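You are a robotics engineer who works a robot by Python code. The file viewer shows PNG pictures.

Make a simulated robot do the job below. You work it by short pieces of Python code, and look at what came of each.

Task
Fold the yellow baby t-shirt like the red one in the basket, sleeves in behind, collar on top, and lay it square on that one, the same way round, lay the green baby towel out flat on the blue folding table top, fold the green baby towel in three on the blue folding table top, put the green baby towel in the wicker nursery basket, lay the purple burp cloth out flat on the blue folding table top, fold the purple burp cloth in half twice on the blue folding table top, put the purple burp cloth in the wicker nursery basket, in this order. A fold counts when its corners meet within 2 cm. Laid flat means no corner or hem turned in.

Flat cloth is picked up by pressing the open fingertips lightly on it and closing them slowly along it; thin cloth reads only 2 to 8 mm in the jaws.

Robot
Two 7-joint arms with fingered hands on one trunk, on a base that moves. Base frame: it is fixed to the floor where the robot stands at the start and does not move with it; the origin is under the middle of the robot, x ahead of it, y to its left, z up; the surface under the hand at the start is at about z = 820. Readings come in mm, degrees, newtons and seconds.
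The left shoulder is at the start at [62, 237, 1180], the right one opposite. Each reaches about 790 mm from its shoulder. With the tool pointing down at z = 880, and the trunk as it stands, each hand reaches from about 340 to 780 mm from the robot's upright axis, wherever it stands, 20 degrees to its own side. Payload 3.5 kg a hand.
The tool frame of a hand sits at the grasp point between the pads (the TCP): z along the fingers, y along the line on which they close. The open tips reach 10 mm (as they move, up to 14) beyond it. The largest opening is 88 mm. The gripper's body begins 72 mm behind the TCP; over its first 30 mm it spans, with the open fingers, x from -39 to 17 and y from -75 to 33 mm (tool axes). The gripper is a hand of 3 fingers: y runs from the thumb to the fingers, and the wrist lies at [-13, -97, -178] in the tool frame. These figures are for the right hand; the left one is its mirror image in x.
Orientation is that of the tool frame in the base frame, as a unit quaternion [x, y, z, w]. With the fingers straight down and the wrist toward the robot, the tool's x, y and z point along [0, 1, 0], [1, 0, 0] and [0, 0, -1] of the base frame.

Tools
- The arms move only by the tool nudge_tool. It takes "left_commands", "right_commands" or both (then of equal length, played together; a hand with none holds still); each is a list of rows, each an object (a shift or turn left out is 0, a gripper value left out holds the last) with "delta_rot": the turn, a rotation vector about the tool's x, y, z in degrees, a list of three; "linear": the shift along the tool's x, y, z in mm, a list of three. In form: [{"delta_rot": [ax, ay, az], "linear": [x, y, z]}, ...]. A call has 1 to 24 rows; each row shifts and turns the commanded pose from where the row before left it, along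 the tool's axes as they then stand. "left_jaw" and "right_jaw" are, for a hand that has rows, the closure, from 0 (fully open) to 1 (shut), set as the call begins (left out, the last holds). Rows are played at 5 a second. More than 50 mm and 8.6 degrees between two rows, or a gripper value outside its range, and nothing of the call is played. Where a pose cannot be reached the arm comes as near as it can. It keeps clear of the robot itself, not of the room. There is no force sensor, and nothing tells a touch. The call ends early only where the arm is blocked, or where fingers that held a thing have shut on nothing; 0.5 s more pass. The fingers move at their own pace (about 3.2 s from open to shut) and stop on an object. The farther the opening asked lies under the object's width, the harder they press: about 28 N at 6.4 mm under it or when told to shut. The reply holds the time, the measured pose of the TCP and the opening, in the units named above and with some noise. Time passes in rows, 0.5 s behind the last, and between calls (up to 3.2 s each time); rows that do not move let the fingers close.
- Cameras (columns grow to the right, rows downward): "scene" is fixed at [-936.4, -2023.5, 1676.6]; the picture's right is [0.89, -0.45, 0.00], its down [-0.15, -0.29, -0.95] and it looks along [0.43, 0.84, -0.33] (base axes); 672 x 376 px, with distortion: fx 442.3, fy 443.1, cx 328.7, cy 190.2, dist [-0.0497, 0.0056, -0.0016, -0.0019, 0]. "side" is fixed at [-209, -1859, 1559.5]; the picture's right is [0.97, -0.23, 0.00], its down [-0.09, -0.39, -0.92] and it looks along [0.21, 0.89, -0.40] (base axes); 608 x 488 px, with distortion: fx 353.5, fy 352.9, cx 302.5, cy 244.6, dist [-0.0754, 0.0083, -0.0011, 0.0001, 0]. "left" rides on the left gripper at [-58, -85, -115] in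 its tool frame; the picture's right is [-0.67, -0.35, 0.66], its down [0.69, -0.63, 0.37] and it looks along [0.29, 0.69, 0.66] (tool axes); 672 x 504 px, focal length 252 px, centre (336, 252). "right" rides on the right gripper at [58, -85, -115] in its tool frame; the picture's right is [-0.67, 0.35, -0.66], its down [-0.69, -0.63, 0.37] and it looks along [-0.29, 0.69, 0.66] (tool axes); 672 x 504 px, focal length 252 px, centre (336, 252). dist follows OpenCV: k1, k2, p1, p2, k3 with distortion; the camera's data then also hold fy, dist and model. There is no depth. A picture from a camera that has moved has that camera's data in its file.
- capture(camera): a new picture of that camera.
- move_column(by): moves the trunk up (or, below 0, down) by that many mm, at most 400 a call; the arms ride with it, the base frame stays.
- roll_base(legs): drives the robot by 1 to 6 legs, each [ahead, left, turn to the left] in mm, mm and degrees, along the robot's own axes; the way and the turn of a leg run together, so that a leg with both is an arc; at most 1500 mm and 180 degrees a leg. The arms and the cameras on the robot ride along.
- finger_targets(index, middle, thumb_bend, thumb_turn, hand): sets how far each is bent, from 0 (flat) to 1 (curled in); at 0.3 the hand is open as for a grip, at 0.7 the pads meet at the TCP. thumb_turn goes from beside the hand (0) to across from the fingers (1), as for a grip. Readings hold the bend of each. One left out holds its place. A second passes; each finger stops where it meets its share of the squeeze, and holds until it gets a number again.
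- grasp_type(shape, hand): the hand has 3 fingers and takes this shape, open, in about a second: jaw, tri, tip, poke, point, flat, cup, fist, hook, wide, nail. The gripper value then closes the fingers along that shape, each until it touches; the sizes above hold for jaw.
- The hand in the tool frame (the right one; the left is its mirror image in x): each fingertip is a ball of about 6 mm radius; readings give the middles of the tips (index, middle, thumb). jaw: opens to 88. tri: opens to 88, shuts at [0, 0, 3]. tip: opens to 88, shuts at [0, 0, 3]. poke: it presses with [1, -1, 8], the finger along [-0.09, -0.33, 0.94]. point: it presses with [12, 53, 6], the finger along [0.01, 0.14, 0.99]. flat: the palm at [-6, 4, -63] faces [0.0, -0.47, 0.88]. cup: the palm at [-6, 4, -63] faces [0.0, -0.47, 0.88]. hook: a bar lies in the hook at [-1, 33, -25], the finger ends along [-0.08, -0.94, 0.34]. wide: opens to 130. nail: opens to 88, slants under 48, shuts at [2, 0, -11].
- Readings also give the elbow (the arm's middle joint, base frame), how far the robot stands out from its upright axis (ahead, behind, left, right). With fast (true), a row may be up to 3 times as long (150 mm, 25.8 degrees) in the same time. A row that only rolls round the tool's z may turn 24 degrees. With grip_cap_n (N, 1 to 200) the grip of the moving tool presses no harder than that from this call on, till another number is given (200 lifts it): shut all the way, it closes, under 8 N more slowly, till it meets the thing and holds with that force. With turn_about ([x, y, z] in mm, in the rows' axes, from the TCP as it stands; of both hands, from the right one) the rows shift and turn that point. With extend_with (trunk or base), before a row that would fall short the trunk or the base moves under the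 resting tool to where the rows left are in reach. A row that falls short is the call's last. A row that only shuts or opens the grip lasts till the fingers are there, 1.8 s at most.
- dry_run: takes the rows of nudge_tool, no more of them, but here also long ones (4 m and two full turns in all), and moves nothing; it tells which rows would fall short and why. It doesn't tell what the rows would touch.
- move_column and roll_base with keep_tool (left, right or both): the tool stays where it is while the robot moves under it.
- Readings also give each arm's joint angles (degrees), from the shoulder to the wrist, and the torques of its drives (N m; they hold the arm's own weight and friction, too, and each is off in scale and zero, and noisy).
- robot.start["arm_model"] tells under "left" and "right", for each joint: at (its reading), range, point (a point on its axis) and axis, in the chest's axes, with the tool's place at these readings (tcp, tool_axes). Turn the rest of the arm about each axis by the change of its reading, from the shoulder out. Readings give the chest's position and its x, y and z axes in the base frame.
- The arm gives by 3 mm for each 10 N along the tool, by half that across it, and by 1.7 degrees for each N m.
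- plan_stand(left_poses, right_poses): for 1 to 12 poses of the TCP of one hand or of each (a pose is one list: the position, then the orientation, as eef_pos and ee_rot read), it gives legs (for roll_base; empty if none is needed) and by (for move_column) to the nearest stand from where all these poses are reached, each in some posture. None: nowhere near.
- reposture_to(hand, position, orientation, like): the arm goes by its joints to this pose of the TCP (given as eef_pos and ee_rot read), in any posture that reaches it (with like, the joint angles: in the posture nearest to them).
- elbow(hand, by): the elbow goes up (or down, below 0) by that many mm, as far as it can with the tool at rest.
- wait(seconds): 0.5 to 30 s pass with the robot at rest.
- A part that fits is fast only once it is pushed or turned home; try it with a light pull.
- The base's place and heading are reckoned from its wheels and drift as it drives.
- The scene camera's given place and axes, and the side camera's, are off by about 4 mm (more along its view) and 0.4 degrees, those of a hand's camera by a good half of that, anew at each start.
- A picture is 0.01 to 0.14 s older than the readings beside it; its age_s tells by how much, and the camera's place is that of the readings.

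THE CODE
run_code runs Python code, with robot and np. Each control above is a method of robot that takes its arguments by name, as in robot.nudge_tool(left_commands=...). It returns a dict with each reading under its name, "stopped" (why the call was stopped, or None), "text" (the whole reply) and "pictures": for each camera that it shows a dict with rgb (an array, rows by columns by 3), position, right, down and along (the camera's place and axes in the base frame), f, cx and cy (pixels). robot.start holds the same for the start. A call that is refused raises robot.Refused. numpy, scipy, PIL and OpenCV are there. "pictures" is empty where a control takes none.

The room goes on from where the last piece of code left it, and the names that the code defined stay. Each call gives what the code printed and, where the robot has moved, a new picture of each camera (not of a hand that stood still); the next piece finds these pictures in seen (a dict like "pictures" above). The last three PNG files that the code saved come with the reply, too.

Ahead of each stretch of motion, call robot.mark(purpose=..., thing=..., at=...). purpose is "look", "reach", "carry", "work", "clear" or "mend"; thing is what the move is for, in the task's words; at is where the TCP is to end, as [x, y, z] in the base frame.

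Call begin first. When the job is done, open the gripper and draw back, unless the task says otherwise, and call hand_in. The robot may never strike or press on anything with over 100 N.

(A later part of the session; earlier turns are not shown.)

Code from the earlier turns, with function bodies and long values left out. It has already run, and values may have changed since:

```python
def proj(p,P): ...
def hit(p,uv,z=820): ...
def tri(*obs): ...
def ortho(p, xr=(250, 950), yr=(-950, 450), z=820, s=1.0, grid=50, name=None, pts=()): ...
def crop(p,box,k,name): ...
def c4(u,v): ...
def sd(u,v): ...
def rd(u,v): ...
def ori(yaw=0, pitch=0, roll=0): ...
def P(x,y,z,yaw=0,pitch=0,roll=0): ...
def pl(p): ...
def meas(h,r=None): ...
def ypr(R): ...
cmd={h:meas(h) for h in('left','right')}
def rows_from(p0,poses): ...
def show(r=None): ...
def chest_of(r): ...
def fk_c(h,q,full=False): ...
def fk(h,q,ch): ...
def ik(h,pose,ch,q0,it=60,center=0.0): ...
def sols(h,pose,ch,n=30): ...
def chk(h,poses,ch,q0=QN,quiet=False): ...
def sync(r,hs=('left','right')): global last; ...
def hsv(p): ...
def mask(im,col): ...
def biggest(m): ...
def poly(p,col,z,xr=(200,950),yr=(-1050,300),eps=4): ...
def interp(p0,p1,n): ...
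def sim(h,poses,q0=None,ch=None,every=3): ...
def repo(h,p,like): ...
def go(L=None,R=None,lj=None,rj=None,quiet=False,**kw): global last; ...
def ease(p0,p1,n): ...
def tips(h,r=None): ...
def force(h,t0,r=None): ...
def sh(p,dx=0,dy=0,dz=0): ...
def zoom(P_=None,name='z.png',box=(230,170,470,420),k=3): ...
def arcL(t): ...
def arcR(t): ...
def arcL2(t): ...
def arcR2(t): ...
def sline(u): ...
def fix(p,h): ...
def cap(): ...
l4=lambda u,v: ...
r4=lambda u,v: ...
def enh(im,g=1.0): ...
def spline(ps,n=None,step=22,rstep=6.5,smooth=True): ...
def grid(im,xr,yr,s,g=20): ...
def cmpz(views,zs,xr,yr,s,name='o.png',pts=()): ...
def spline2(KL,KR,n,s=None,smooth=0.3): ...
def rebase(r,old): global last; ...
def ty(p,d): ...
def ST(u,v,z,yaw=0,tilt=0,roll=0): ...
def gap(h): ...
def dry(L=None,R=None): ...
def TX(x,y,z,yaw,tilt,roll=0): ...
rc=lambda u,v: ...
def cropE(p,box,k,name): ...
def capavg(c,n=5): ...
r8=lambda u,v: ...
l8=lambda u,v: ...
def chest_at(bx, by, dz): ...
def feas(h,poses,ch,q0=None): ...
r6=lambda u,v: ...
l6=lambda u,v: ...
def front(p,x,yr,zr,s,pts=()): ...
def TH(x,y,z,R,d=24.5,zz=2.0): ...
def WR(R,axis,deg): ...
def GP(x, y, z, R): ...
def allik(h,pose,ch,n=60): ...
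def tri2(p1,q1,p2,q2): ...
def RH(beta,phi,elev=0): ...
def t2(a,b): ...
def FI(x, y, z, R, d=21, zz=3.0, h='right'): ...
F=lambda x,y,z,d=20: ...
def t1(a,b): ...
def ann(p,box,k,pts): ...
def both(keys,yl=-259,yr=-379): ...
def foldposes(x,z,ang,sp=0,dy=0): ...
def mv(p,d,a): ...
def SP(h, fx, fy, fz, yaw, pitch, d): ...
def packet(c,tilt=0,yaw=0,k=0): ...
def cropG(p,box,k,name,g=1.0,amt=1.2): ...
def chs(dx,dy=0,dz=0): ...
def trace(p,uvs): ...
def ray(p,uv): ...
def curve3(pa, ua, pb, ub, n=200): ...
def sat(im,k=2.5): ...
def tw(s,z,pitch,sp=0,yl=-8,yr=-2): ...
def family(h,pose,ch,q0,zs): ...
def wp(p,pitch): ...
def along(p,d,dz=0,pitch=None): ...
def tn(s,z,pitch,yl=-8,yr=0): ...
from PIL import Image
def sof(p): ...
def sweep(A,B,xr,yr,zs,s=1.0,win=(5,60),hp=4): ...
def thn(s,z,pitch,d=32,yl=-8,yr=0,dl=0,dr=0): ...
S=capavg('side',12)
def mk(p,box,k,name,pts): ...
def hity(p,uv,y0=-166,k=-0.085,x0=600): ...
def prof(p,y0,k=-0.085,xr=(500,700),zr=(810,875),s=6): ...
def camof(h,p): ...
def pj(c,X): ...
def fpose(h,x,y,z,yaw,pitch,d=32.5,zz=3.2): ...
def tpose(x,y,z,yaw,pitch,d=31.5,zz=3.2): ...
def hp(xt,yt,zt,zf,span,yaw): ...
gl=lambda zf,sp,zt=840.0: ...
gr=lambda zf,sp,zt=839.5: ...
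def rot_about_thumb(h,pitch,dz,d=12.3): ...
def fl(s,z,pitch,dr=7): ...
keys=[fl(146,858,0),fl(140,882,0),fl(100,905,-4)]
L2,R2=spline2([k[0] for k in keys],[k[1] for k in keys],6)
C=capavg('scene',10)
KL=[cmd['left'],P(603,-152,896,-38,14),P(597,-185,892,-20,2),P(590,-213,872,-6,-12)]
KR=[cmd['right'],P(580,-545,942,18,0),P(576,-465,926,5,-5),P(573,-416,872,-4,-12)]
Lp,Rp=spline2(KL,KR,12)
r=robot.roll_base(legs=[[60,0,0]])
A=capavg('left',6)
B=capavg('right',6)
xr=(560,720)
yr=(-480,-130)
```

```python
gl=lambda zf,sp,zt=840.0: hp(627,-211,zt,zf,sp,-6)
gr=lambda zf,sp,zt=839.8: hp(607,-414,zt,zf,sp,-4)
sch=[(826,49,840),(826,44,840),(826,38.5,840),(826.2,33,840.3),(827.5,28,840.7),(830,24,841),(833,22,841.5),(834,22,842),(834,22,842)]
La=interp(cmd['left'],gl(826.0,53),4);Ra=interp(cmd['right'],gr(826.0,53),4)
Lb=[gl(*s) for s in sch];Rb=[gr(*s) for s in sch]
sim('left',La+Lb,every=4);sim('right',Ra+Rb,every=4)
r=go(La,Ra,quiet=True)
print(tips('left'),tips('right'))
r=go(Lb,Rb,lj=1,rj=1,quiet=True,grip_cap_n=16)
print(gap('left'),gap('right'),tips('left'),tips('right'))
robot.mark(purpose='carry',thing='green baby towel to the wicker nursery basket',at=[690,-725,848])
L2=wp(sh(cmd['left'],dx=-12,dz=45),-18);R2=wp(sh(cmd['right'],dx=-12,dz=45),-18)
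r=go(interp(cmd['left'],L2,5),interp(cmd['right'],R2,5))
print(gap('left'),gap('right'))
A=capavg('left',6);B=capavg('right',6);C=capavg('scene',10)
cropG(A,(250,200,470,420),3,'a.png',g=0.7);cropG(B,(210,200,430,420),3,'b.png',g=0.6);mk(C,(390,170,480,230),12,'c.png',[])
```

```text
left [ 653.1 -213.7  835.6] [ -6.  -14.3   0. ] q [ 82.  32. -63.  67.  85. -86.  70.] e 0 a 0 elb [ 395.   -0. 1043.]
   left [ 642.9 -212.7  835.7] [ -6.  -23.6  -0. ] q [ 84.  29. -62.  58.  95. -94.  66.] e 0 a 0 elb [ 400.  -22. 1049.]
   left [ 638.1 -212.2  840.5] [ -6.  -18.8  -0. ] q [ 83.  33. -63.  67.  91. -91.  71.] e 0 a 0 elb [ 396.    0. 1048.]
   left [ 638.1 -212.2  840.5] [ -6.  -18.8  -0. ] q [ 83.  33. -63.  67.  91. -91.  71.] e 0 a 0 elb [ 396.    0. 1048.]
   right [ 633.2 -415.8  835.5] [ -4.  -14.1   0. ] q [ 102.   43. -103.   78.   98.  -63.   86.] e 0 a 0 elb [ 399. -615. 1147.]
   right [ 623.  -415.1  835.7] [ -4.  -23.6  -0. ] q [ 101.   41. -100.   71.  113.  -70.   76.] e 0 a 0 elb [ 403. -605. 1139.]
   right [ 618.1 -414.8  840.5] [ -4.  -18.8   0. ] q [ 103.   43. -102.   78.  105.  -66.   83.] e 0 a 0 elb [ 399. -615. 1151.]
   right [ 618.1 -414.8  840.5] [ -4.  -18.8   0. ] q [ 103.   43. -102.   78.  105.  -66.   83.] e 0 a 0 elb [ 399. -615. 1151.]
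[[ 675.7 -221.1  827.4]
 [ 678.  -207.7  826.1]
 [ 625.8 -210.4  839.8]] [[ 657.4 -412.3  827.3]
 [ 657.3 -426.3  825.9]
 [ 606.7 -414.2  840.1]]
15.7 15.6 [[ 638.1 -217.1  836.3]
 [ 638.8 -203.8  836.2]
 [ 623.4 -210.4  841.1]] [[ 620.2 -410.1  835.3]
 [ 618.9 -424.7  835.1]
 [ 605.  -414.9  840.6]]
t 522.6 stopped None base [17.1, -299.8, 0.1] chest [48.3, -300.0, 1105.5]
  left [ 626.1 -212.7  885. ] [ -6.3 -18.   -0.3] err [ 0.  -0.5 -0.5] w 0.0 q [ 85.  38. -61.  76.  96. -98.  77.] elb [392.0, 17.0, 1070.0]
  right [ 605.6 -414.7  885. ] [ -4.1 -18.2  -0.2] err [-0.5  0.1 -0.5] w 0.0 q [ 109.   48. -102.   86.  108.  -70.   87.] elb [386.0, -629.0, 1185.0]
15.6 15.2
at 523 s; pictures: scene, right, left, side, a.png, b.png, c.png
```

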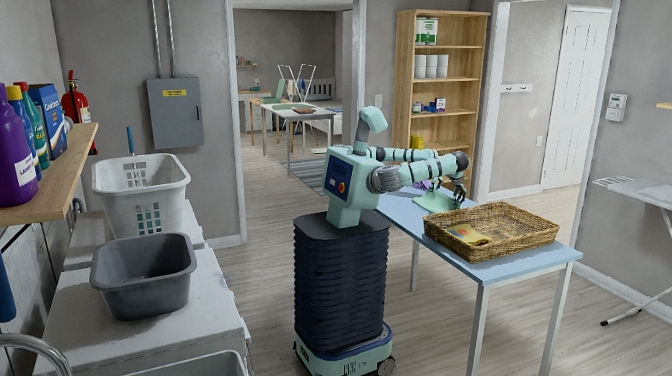

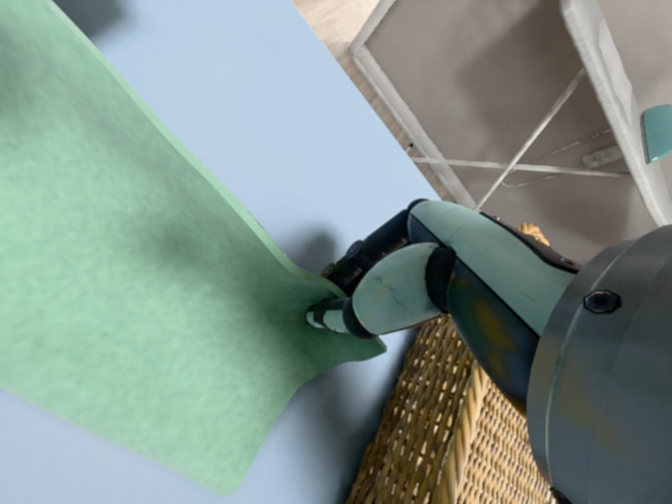

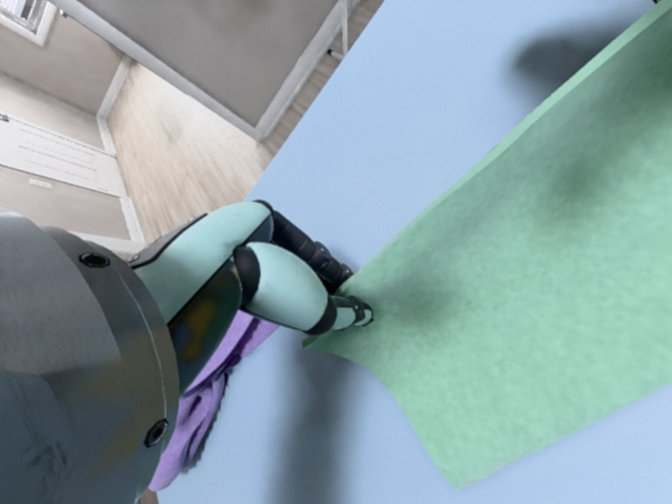

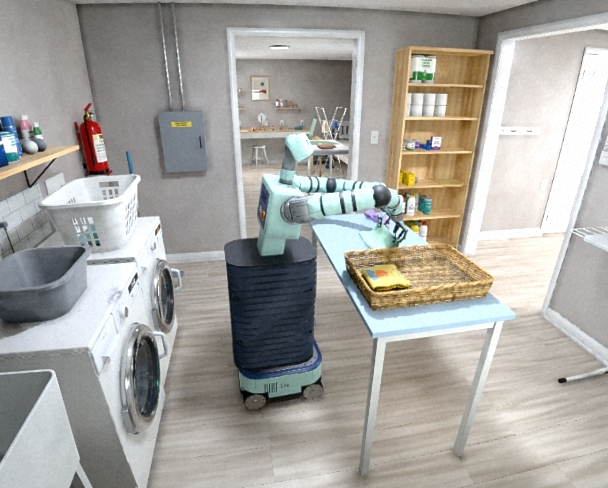

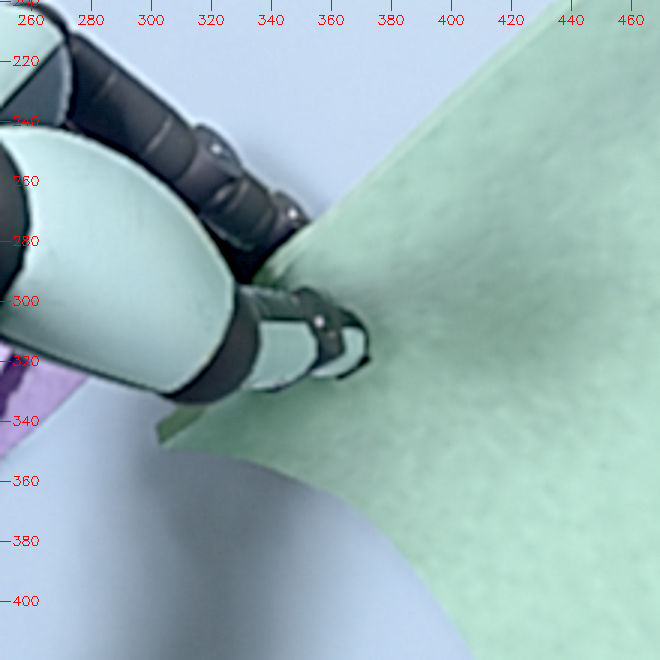

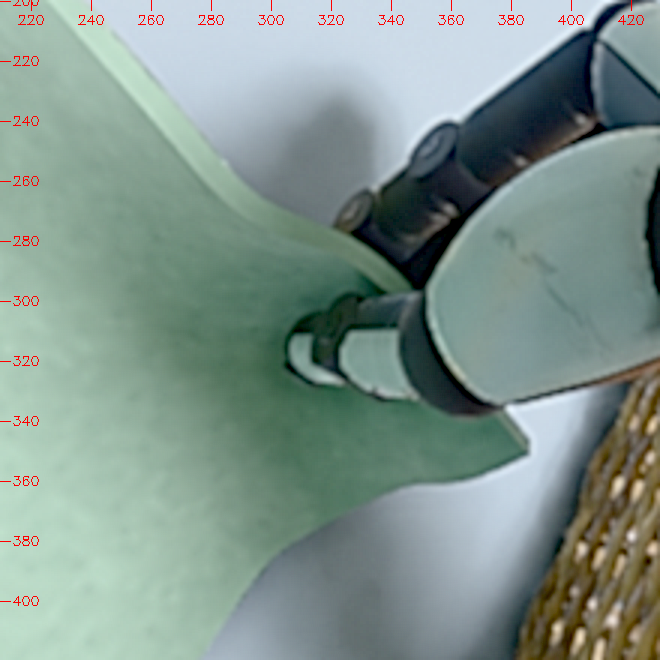

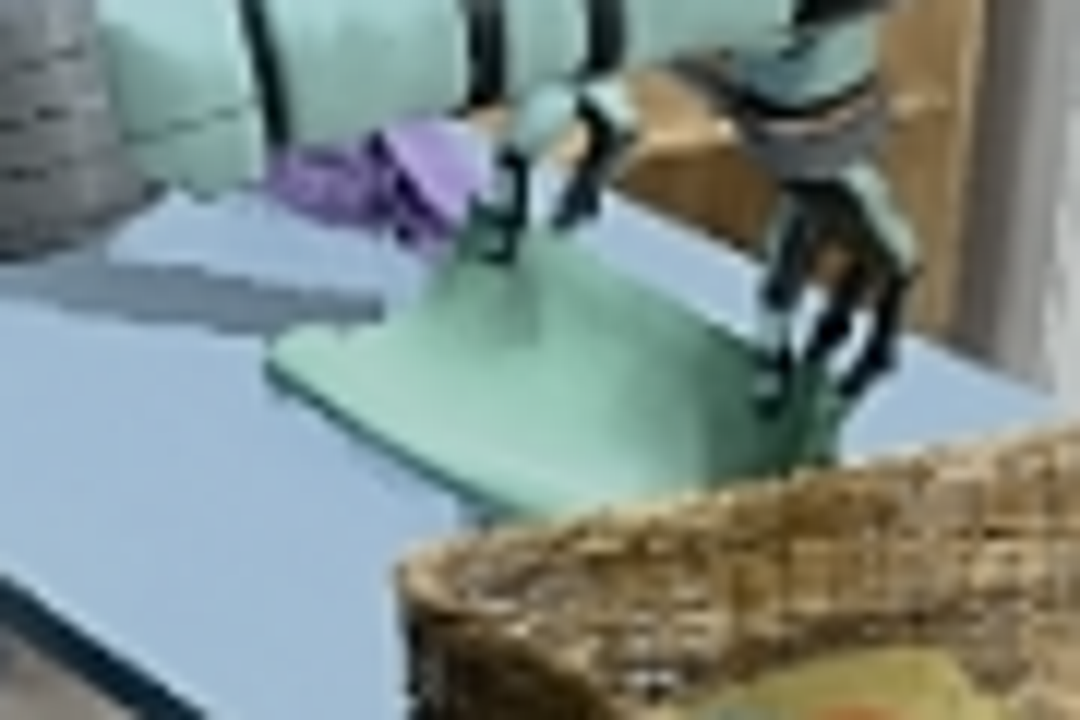

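```python
L0,R0_=cmd['left'],cmd['right']
def mv(dx,dz,pitch): return along(L0,dx,dz,pitch),along(R0_,dx,dz,pitch)
keys=[mv(-22,26,-17),mv(-50,46,-16)]
Lp,Rp=spline2([L0]+[k[0] for k in keys],[R0_]+[k[1] for k in keys],6)
r=go(Lp,Rp)
print(gap('left'),gap('right'))
C=capavg('scene',10);S=capavg('side',10)
mk(C,(390,160,480,220),12,'c.png',[]);mk(S,(335,200,425,260),12,'s.png',[])
```

```text
t 524.5 stopped None base [17.1, -299.8, 0.1] chest [48.2, -299.9, 1105.5]
  left [ 576.  -207.3  931.1] [ -6.2 -16.   -0.5] err [-0.3  0.3 -0.4] w 0.0 q [  88.   47.  -62.   94.  101. -103.   91.] elb [381.0, 56.0, 1099.0]
  right [ 555.8 -410.6  931.1] [ -4.  -16.4  -0.1] err [-0.5 -0.4 -0.4] w 0.0 q [ 116.   54. -103.  102.  108.  -74.   98.] elb [364.0, -651.0, 1226.0]
15.6 15.2
at 525 s; pictures: scene, right, left, side, c.png, s.png
```

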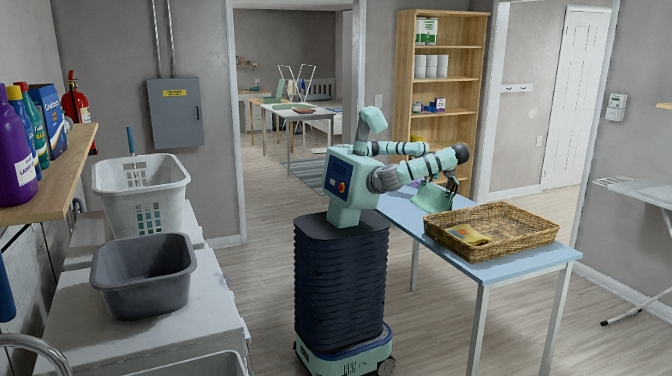

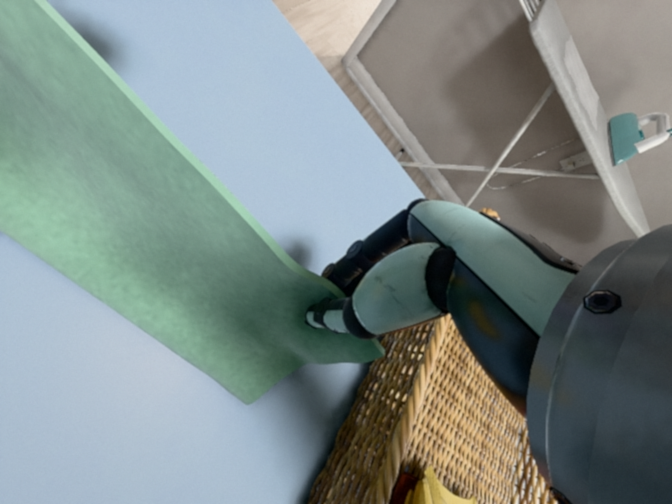

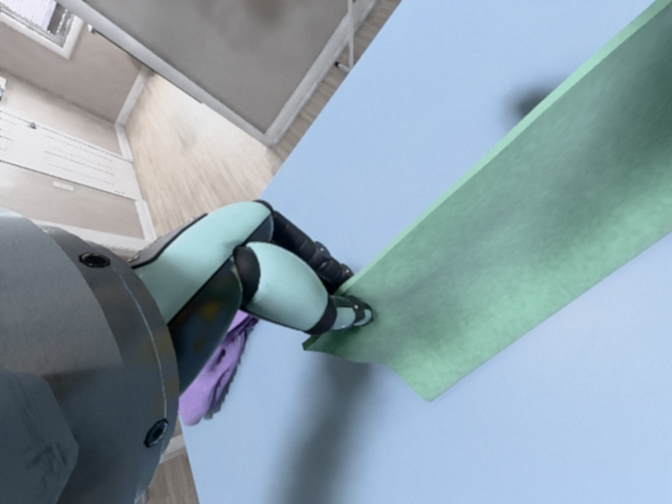

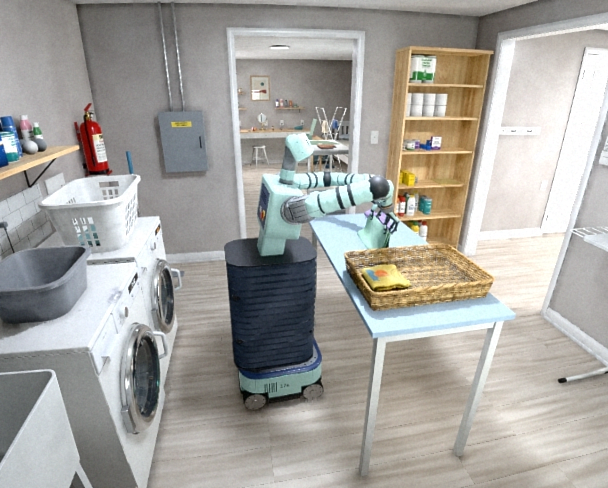

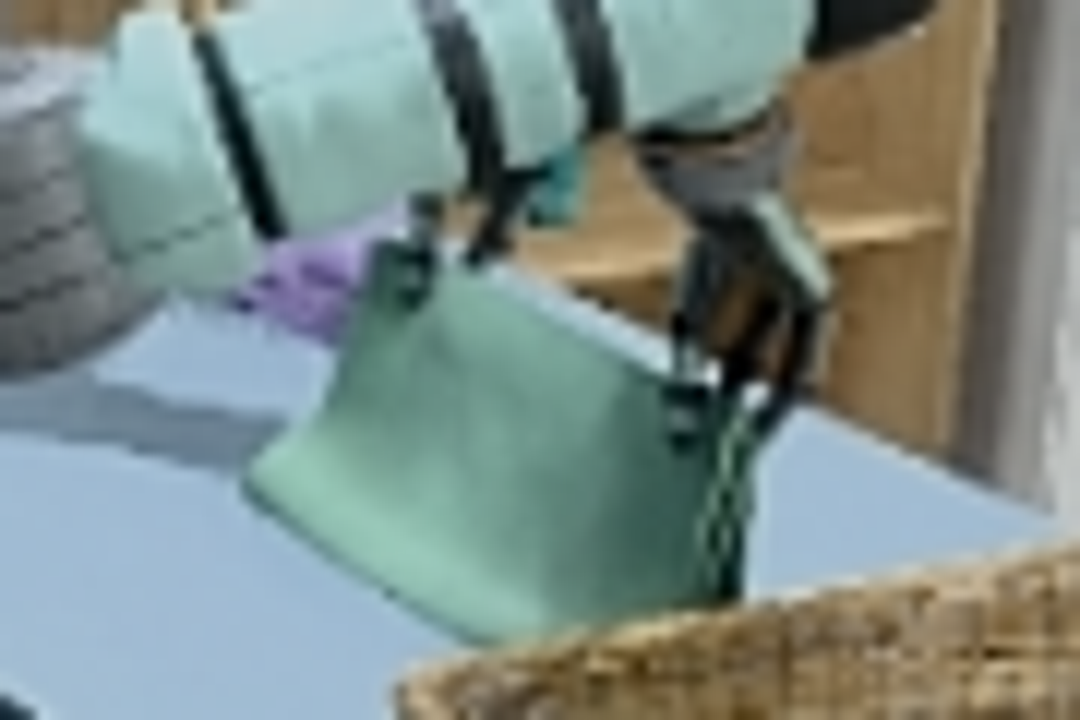

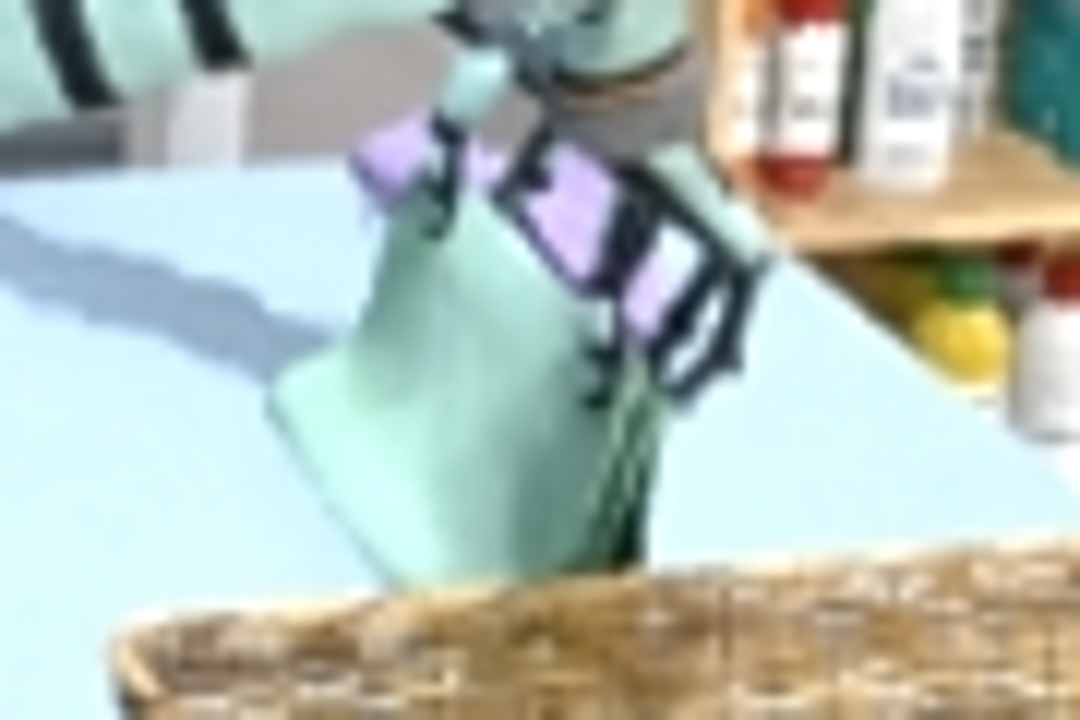

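```python
print('ironing board tip',tri((S,(572,229)),(C,(592,181))))
sep=np.linalg.norm(cmd['left'][0]-cmd['right'][0]);print(sep)
def pk(x,y,z,pitch,yaw=-2.5):
    n=np.array([-np.sin(np.radians(yaw)),np.cos(np.radians(yaw)),0]);c=np.array([x,y,z],float)
    return (c+n*sep/2,ori(yaw-0.4,pitch)),(c-n*sep/2,ori(yaw+1.6,pitch))
keys=[pk(553,-308,962,-12,-5),pk(555,-308,1010,-5,-3.5),pk(572,-308,1062,2,-2.5)]
Lp,Rp=spline2([cmd['left']]+[k[0] for k in keys],[cmd['right']]+[k[1] for k in keys],12)
sim('left',Lp);sim('right',Rp)
print({h:[j['range'] for j in robot.start['arm_model'][h]['joints']] if 'joints' in robot.start['arm_model'][h] else robot.start['arm_model'][h].keys() for h in('left','right')})
```

```text
ironing board tip (array([1752.1, -431.9,  838.1]), [6.6, 6.6])
203.5946748795782
   left [ 562.2 -206.6  958.9] [ -5.5 -12.4   0. ] q [  90.   49.  -62.  100.  102. -105.   96.] e 0 a 0 elb [ 380.   66. 1114.]
   left [ 561.3 -206.4  996.8] [-4.3 -6.9  0. ] q [  93.   52.  -61.  104.  101. -107.  100.] e 0 a 0 elb [ 377.   72. 1134.]
   left [ 565.  -206.3 1033.7] [-3.5 -1.9  0. ] q [  97.   53.  -60.  106.  101. -108.  103.] e 0 a 0 elb [ 374.   74. 1153.]
   left [ 576.4 -206.3 1062. ] [-2.9  2.  -0. ] q [  99.   53.  -59.  104.  100. -109.  102.] e 0 a 0 elb [ 374.   71. 1164.]
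   right [ 544.3 -409.4  958.9] [ -3.5 -12.4   0. ] q [ 120.   57. -103.  107.  106.  -75.  102.] e 0 a 0 elb [ 355. -658. 1242.]
   right [ 546.9 -409.6  996.8] [-2.3 -6.9  0. ] q [ 124.   60. -102.  110.  104.  -77.  103.] e 0 a 0 elb [ 342. -665. 1260.]
   right [ 555.  -409.7 1033.7] [-1.5 -1.9  0. ] q [ 127.   62. -101.  110.  103.  -78.  103.] e 0 a 0 elb [ 332. -668. 1274.]
   right [ 567.6 -409.7 1062. ] [-0.9  2.  -0. ] q [ 129.   62. -100.  109.  102.  -78.  102.] e 0 a 0 elb [ 326. -669. 1281.]
{'left': dict_keys(['at', 'range', 'point', 'axis', 'slides', 'tcp', 'tool_axes']), 'right': dict_keys(['at', 'range', 'point', 'axis', 'slides', 'tcp', 'tool_axes'])}
at 525 s; pictures: none, as the robot has not moved
```

```python
print(robot.start['arm_model']['left']['range'],robot.start['arm_model']['right']['range'])
r=go(Lp,Rp)
print(gap('left'),gap('right'))
C=capavg('scene',10);S=capavg('side',10)
c0=(cmd['right'][0])
pts=[((565,-447,z),(255,0,0)) for z in (910,930,950)]
mk(C,(380,135,470,215),11,'c.png',pts);mk(S,(335,175,425,255),11,'s.png',pts)
```

```text
[[-66.0, 170.0], [-23.0, 147.0], [-147.0, 147.0], [2.0, 144.0], [-164.0, 164.0], [-164.0, 164.0], [-172.0, 172.0]] [[-66.0, 170.0], [-23.0, 147.0], [-147.0, 147.0], [2.0, 144.0], [-164.0, 164.0], [-164.0, 164.0], [-172.0, 172.0]]
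t 527.3 stopped None base [17.1, -299.8, 0.1] chest [47.6, -299.9, 1105.5]
  left [ 575.8 -206.2 1062.2] [-2.8  1.9 -0.1] err [-0.6  0.1  0.2] w 0.0 q [ 100.   54.  -59.  105.  100. -108.  103.] elb [369.0, 72.0, 1170.0]
  right [ 566.8 -409.9 1061.7] [-1.   1.8 -0.1] err [-0.8 -0.2 -0.3] w 0.0 q [129.  62. -99. 109. 103. -80. 102.] elb [324.0, -670.0, 1281.0]
15.9 15.4
at 528 s; pictures: scene, right, left, side, c.png, s.png
```

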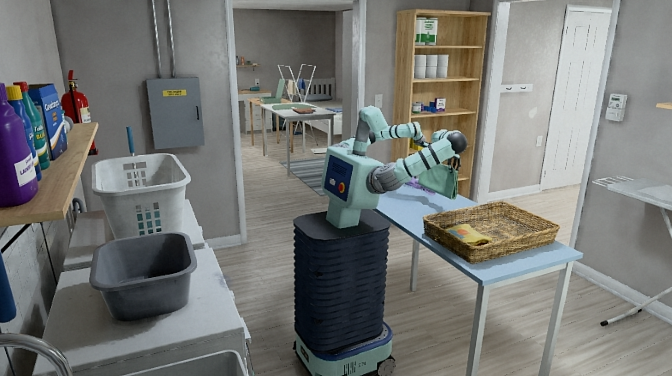

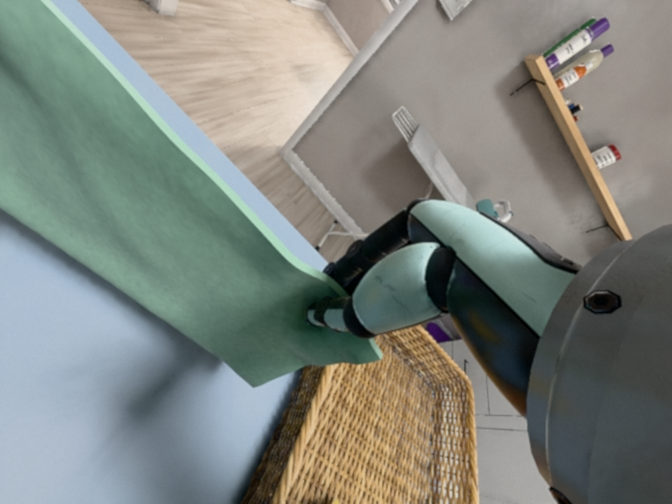

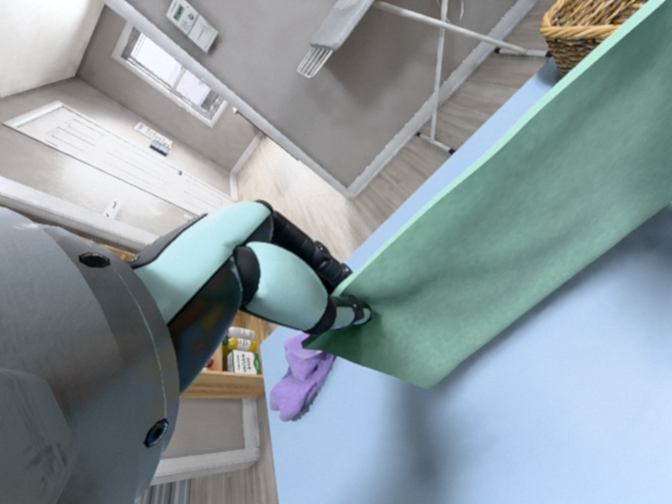

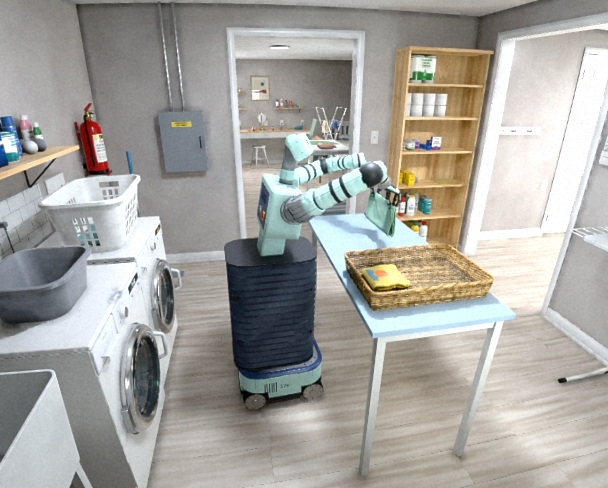

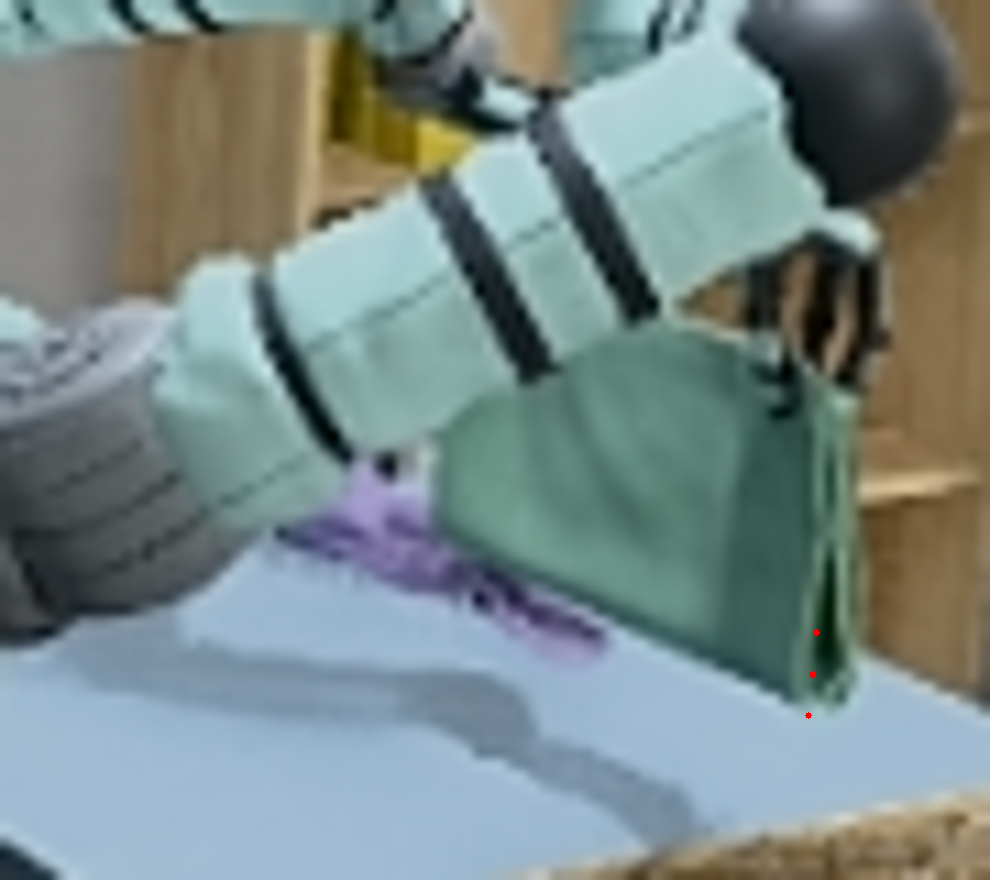

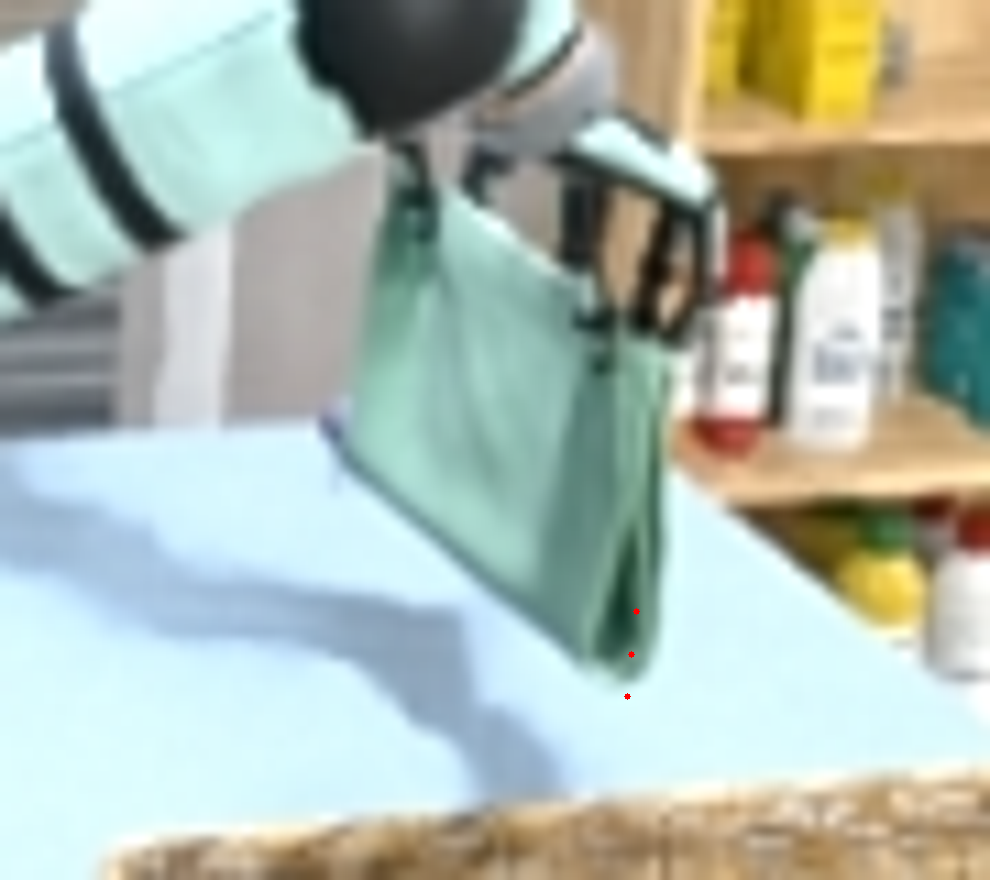

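```python
A=capavg('left',4);B=capavg('right',4)
print([hit(A,(430,388),z) for z in (915,925,935)],[hit(B,(253,386),z) for z in (915,925,935)])
k=pk(574,-308,1088,4,-2.5)
r=go(interp(cmd['left'],k[0],3),interp(cmd['right'],k[1],3),quiet=True)
r=robot.roll_base(legs=[[0,-412,0]]);last=r;sync(r);show(r)
print(gap('left'),gap('right'))
A=capavg('left',6);B=capavg('right',6)
xr=(440,820);yr=(-940,-500)
Image.fromarray(np.hstack([grid(ortho(p,xr,yr,828,1.5,0),xr,yr,1.5,20) for p in (A,B)]).astype(np.uint8)).save('o.png')
```

```text
[array([ 551.3, -165.1,  915. ]), array([ 548.7, -168.7,  925. ]), array([ 546.1, -172.2,  935. ])] [array([ 544.7, -455.5,  915. ]), array([ 542.2, -451.4,  925. ]), array([ 539.6, -447.3,  935. ])]
t 533.0 stopped None base [16.5, -708.3, 0.4] chest [48.1, -709.2, 1105.9]
  left [ 578.  -614.5 1088.1] [-2.7  4.1 -0.1] err [0. 0. 0.] w 0.0 q [ 102.   54.  -59.  104.  101. -109.  102.] elb [366.0, -337.0, 1182.0]
  right [ 570.  -817.6 1087.4] [-0.9  3.8 -0.1] err [0. 0. 0.] w 0.0 q [132.  62. -99. 108. 104. -80. 101.] elb [317.0, -1077.0, 1293.0]
15.9 14.6
at 533 s; pictures: scene, right, left, side, o.png
```

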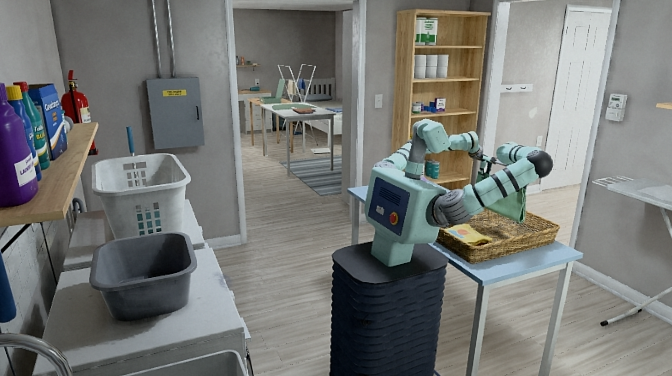

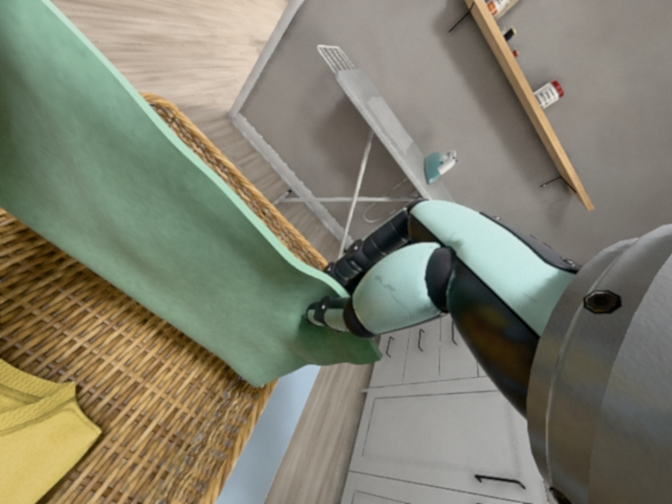

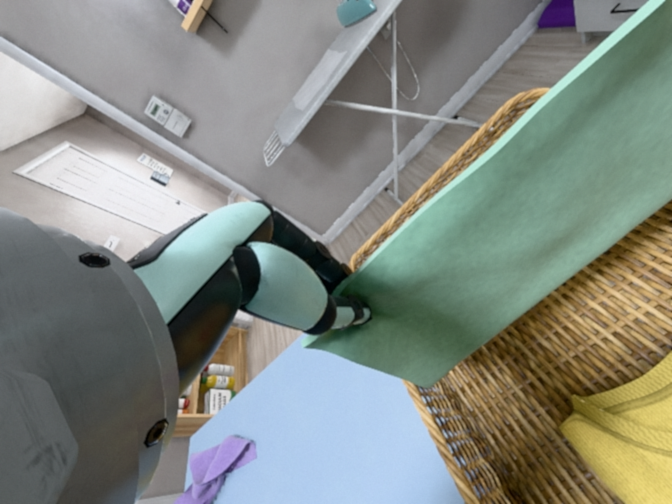

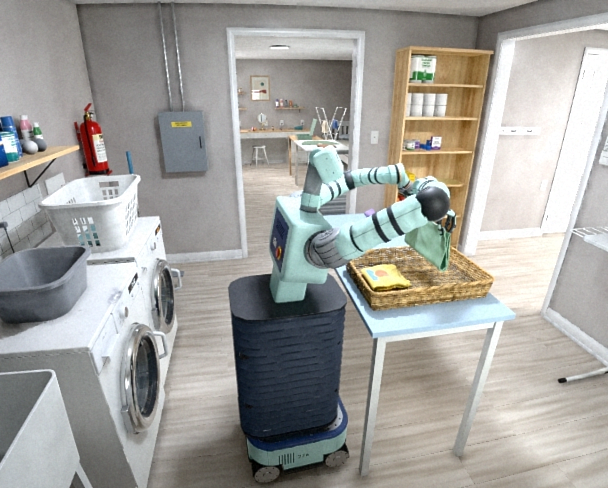

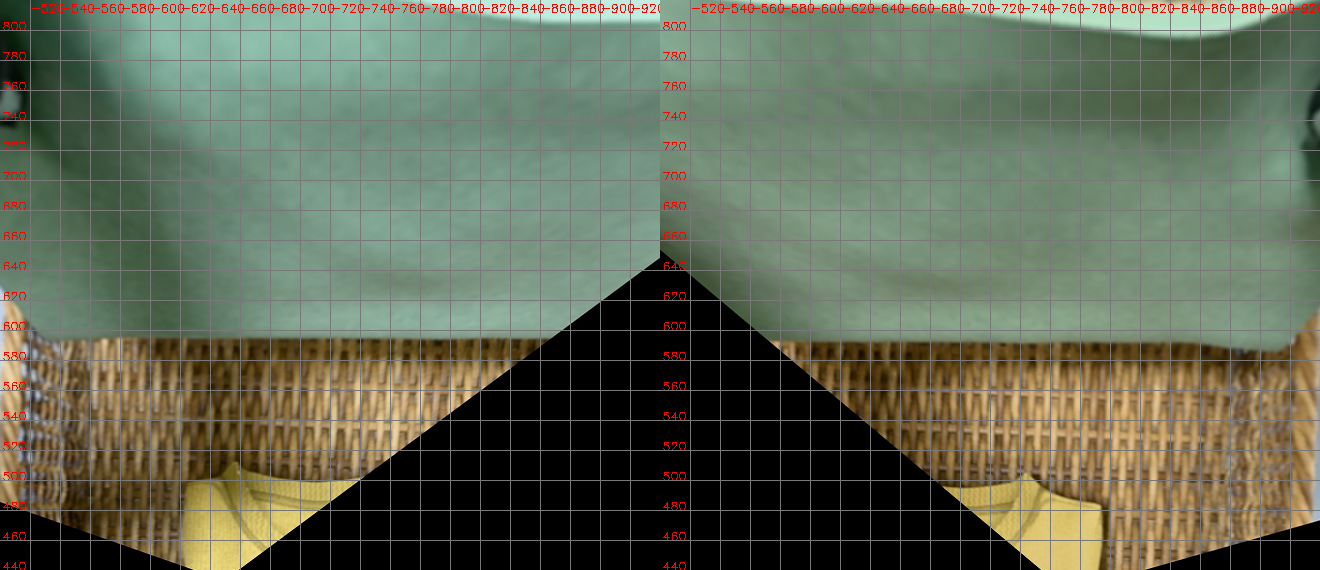

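```python
xr=(460,620);yr=(-940,-780)
i1=grid(ortho(B,xr,yr,828,4,0),xr,yr,4,20)
yr=(-640,-480)
i2=grid(ortho(A,xr,yr,828,4,0),xr,yr,4,20)
Image.fromarray(np.hstack([i2,i1]).astype(np.uint8)).save('o.png')
print('rim R',[hit(B,uv,905) for uv in [(262,395),(237,440),(208,495)]],'rim L',[hit(A,uv,905) for uv in [(415,395),(440,440),(470,495)]])
print('far rim',[hit(B,uv,905) for uv in [(150,100),(230,178),(320,265)]],[hit(A,uv,905) for uv in [(357,262),(440,178),(525,97)]])
```

```text
rim R [array([ 561.1, -892.2,  905. ]), array([ 517.1, -889.5,  905. ]), array([ 476. , -888.3,  905. ])] rim L [array([ 572.8, -541.6,  905. ]), array([ 529.3, -541. ,  905. ]), array([ 488.4, -540. ,  905. ])]
far rim [array([ 775.4, -552.8,  905. ]), array([ 773.2, -687.9,  905. ]), array([ 771.5, -881.6,  905. ])] [array([ 783.9, -570.1,  905. ]), array([ 780.8, -753.7,  905. ]), array([ 771.7, -896.4,  905. ])]
at 533 s; pictures: o.png
```

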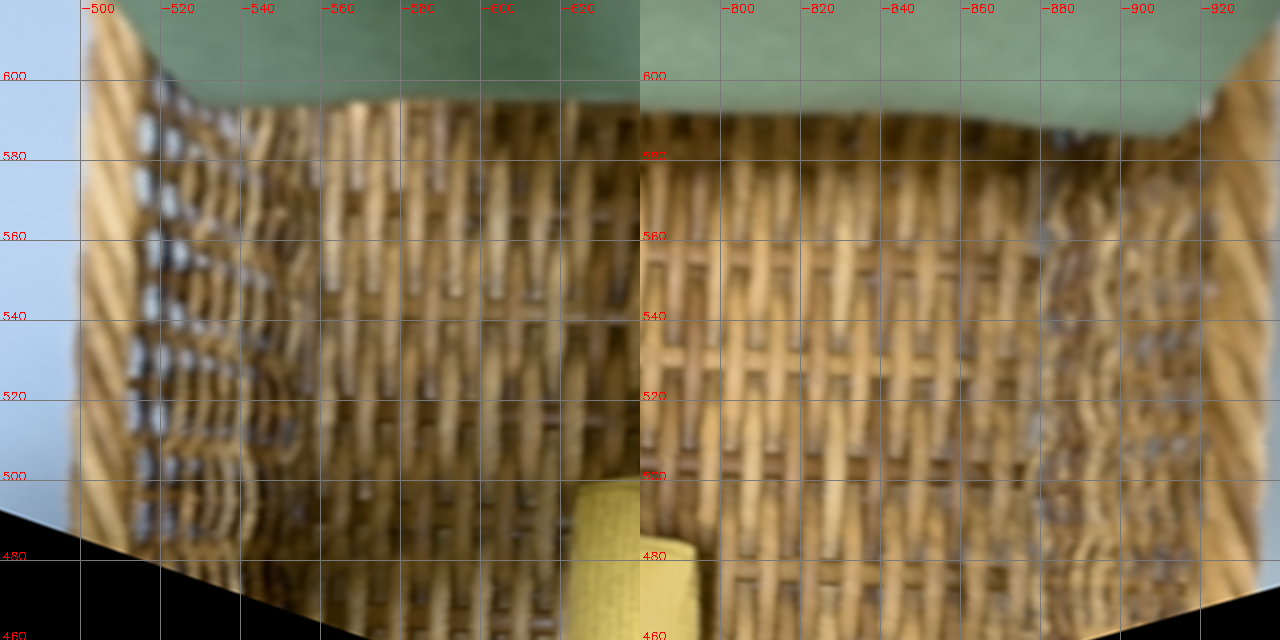

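```python
robot.mark(purpose='carry',thing='green baby towel into the wicker nursery basket',at=[665,-820,849])
yw=-2.0
k1=[pk(566,-716,1035,-2,yw),pk(562,-716,988,-8,yw)]
k2=[pk(576,-716,956,-12,yw),pk(604,-717,936,-15,yw),pk(634,-718,916,-17,yw),pk(657,-719,890,-18,yw),pk(670,-719,863,-18,yw),pk(672,-719,850,-18,yw)]
La,Ra=spline2([cmd['left']]+[k[0] for k in k1],[cmd['right']]+[k[1] for k in k1],6)
Lb,Rb=spline2([k1[-1][0]]+[k[0] for k in k2],[k1[-1][1]]+[k[1] for k in k2],16)
sim('left',La+Lb,every=6);sim('right',Ra+Rb,every=6)
r=go(La+Lb,Ra+Rb)
print(gap('left'),gap('right'),tips('left'),tips('right'))
A=capavg('left',6);B=capavg('right',6);S=capavg('side',8)
xr=(480,780);yr=(-900,-540)
Image.fromarray(np.hstack([grid(ortho(p,xr,yr,843,1.8,0),xr,yr,1.8,20) for p in (A,B)]).astype(np.uint8)).save('o.png')
mk(S,(350,225,500,315),8,'s.png',[])
```

```text
left [ 565.6 -614.3  988. ] [-2.4 -8.   0. ] q [  93.   51.  -63.  102.  101. -106.  101.] e 0 a 0 elb [ 377. -340. 1135.]
   left [ 604.3 -615.1  938.1] [ -2.4 -14.7  -0. ] q [  90.   43.  -63.   86.  100. -102.   89.] e 0 a 0 elb [ 390. -368. 1103.]
   left [ 661.8 -617.3  888. ] [ -2.4 -18.   -0. ] q [ 88.  32. -62.  61.  95. -95.  72.] e 0 a 0 elb [ 402. -422. 1076.]
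   left [ 675.6 -617.3  850. ] [ -2.4 -18.   -0. ] q [ 87.  27. -62.  52.  90. -89.  65.] e 0 a 0 elb [ 402. -441. 1059.]
   right [ 558.4 -817.7  988. ] [-0.4 -8.   0. ] q [ 122.   59. -102.  107.  104.  -75.   98.] e 0 a 0 elb [  349. -1071.  1252.]
   right [ 597.2 -818.6  938.1] [ -0.4 -14.7  -0. ] q [ 114.   52. -101.   91.  109.  -72.   86.] e 0 a 0 elb [  377. -1047.  1214.]
   right [ 654.7 -820.7  888. ] [ -0.4 -18.   -0. ] q [105.  41. -99.  68. 113. -71.  71.] e 0 a 0 elb [  402. -1008.  1161.]
   right [ 668.4 -820.7  850. ] [ -0.4 -18.   -0. ] q [101.  37. -99.  60. 111. -68.  67.] e 0 a 0 elb [ 408. -993. 1132.]
t 537.8 stopped None base [16.5, -708.1, 0.4] chest [48.2, -707.9, 1105.8]
  left [ 675.8 -617.1  850.9] [ -2.5 -17.8   0. ] err [0.2 0.2 0.9] w 0.0 q [ 87.  29. -63.  54.  91. -89.  66.] elb [400.0, -436.9, 1062.0]
  right [ 668.4 -819.5  850.9] [ -0.2 -17.8   0. ] err [-0.   1.2  0.9] w 0.0 q [101.  37. -98.  62. 110. -68.  68.] elb [405.0, -996.0, 1136.0]
14.8 14.0 [[ 677.  -621.5  845.5]
 [ 677.2 -607.9  846.4]
 [ 663.  -617.   850.9]] [[ 671.2 -813.8  846.2]
 [ 670.8 -830.9  845.7]
 [ 657.5 -819.5  849.6]]
at 538 s; pictures: scene, right, left, side, o.png, s.png
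```

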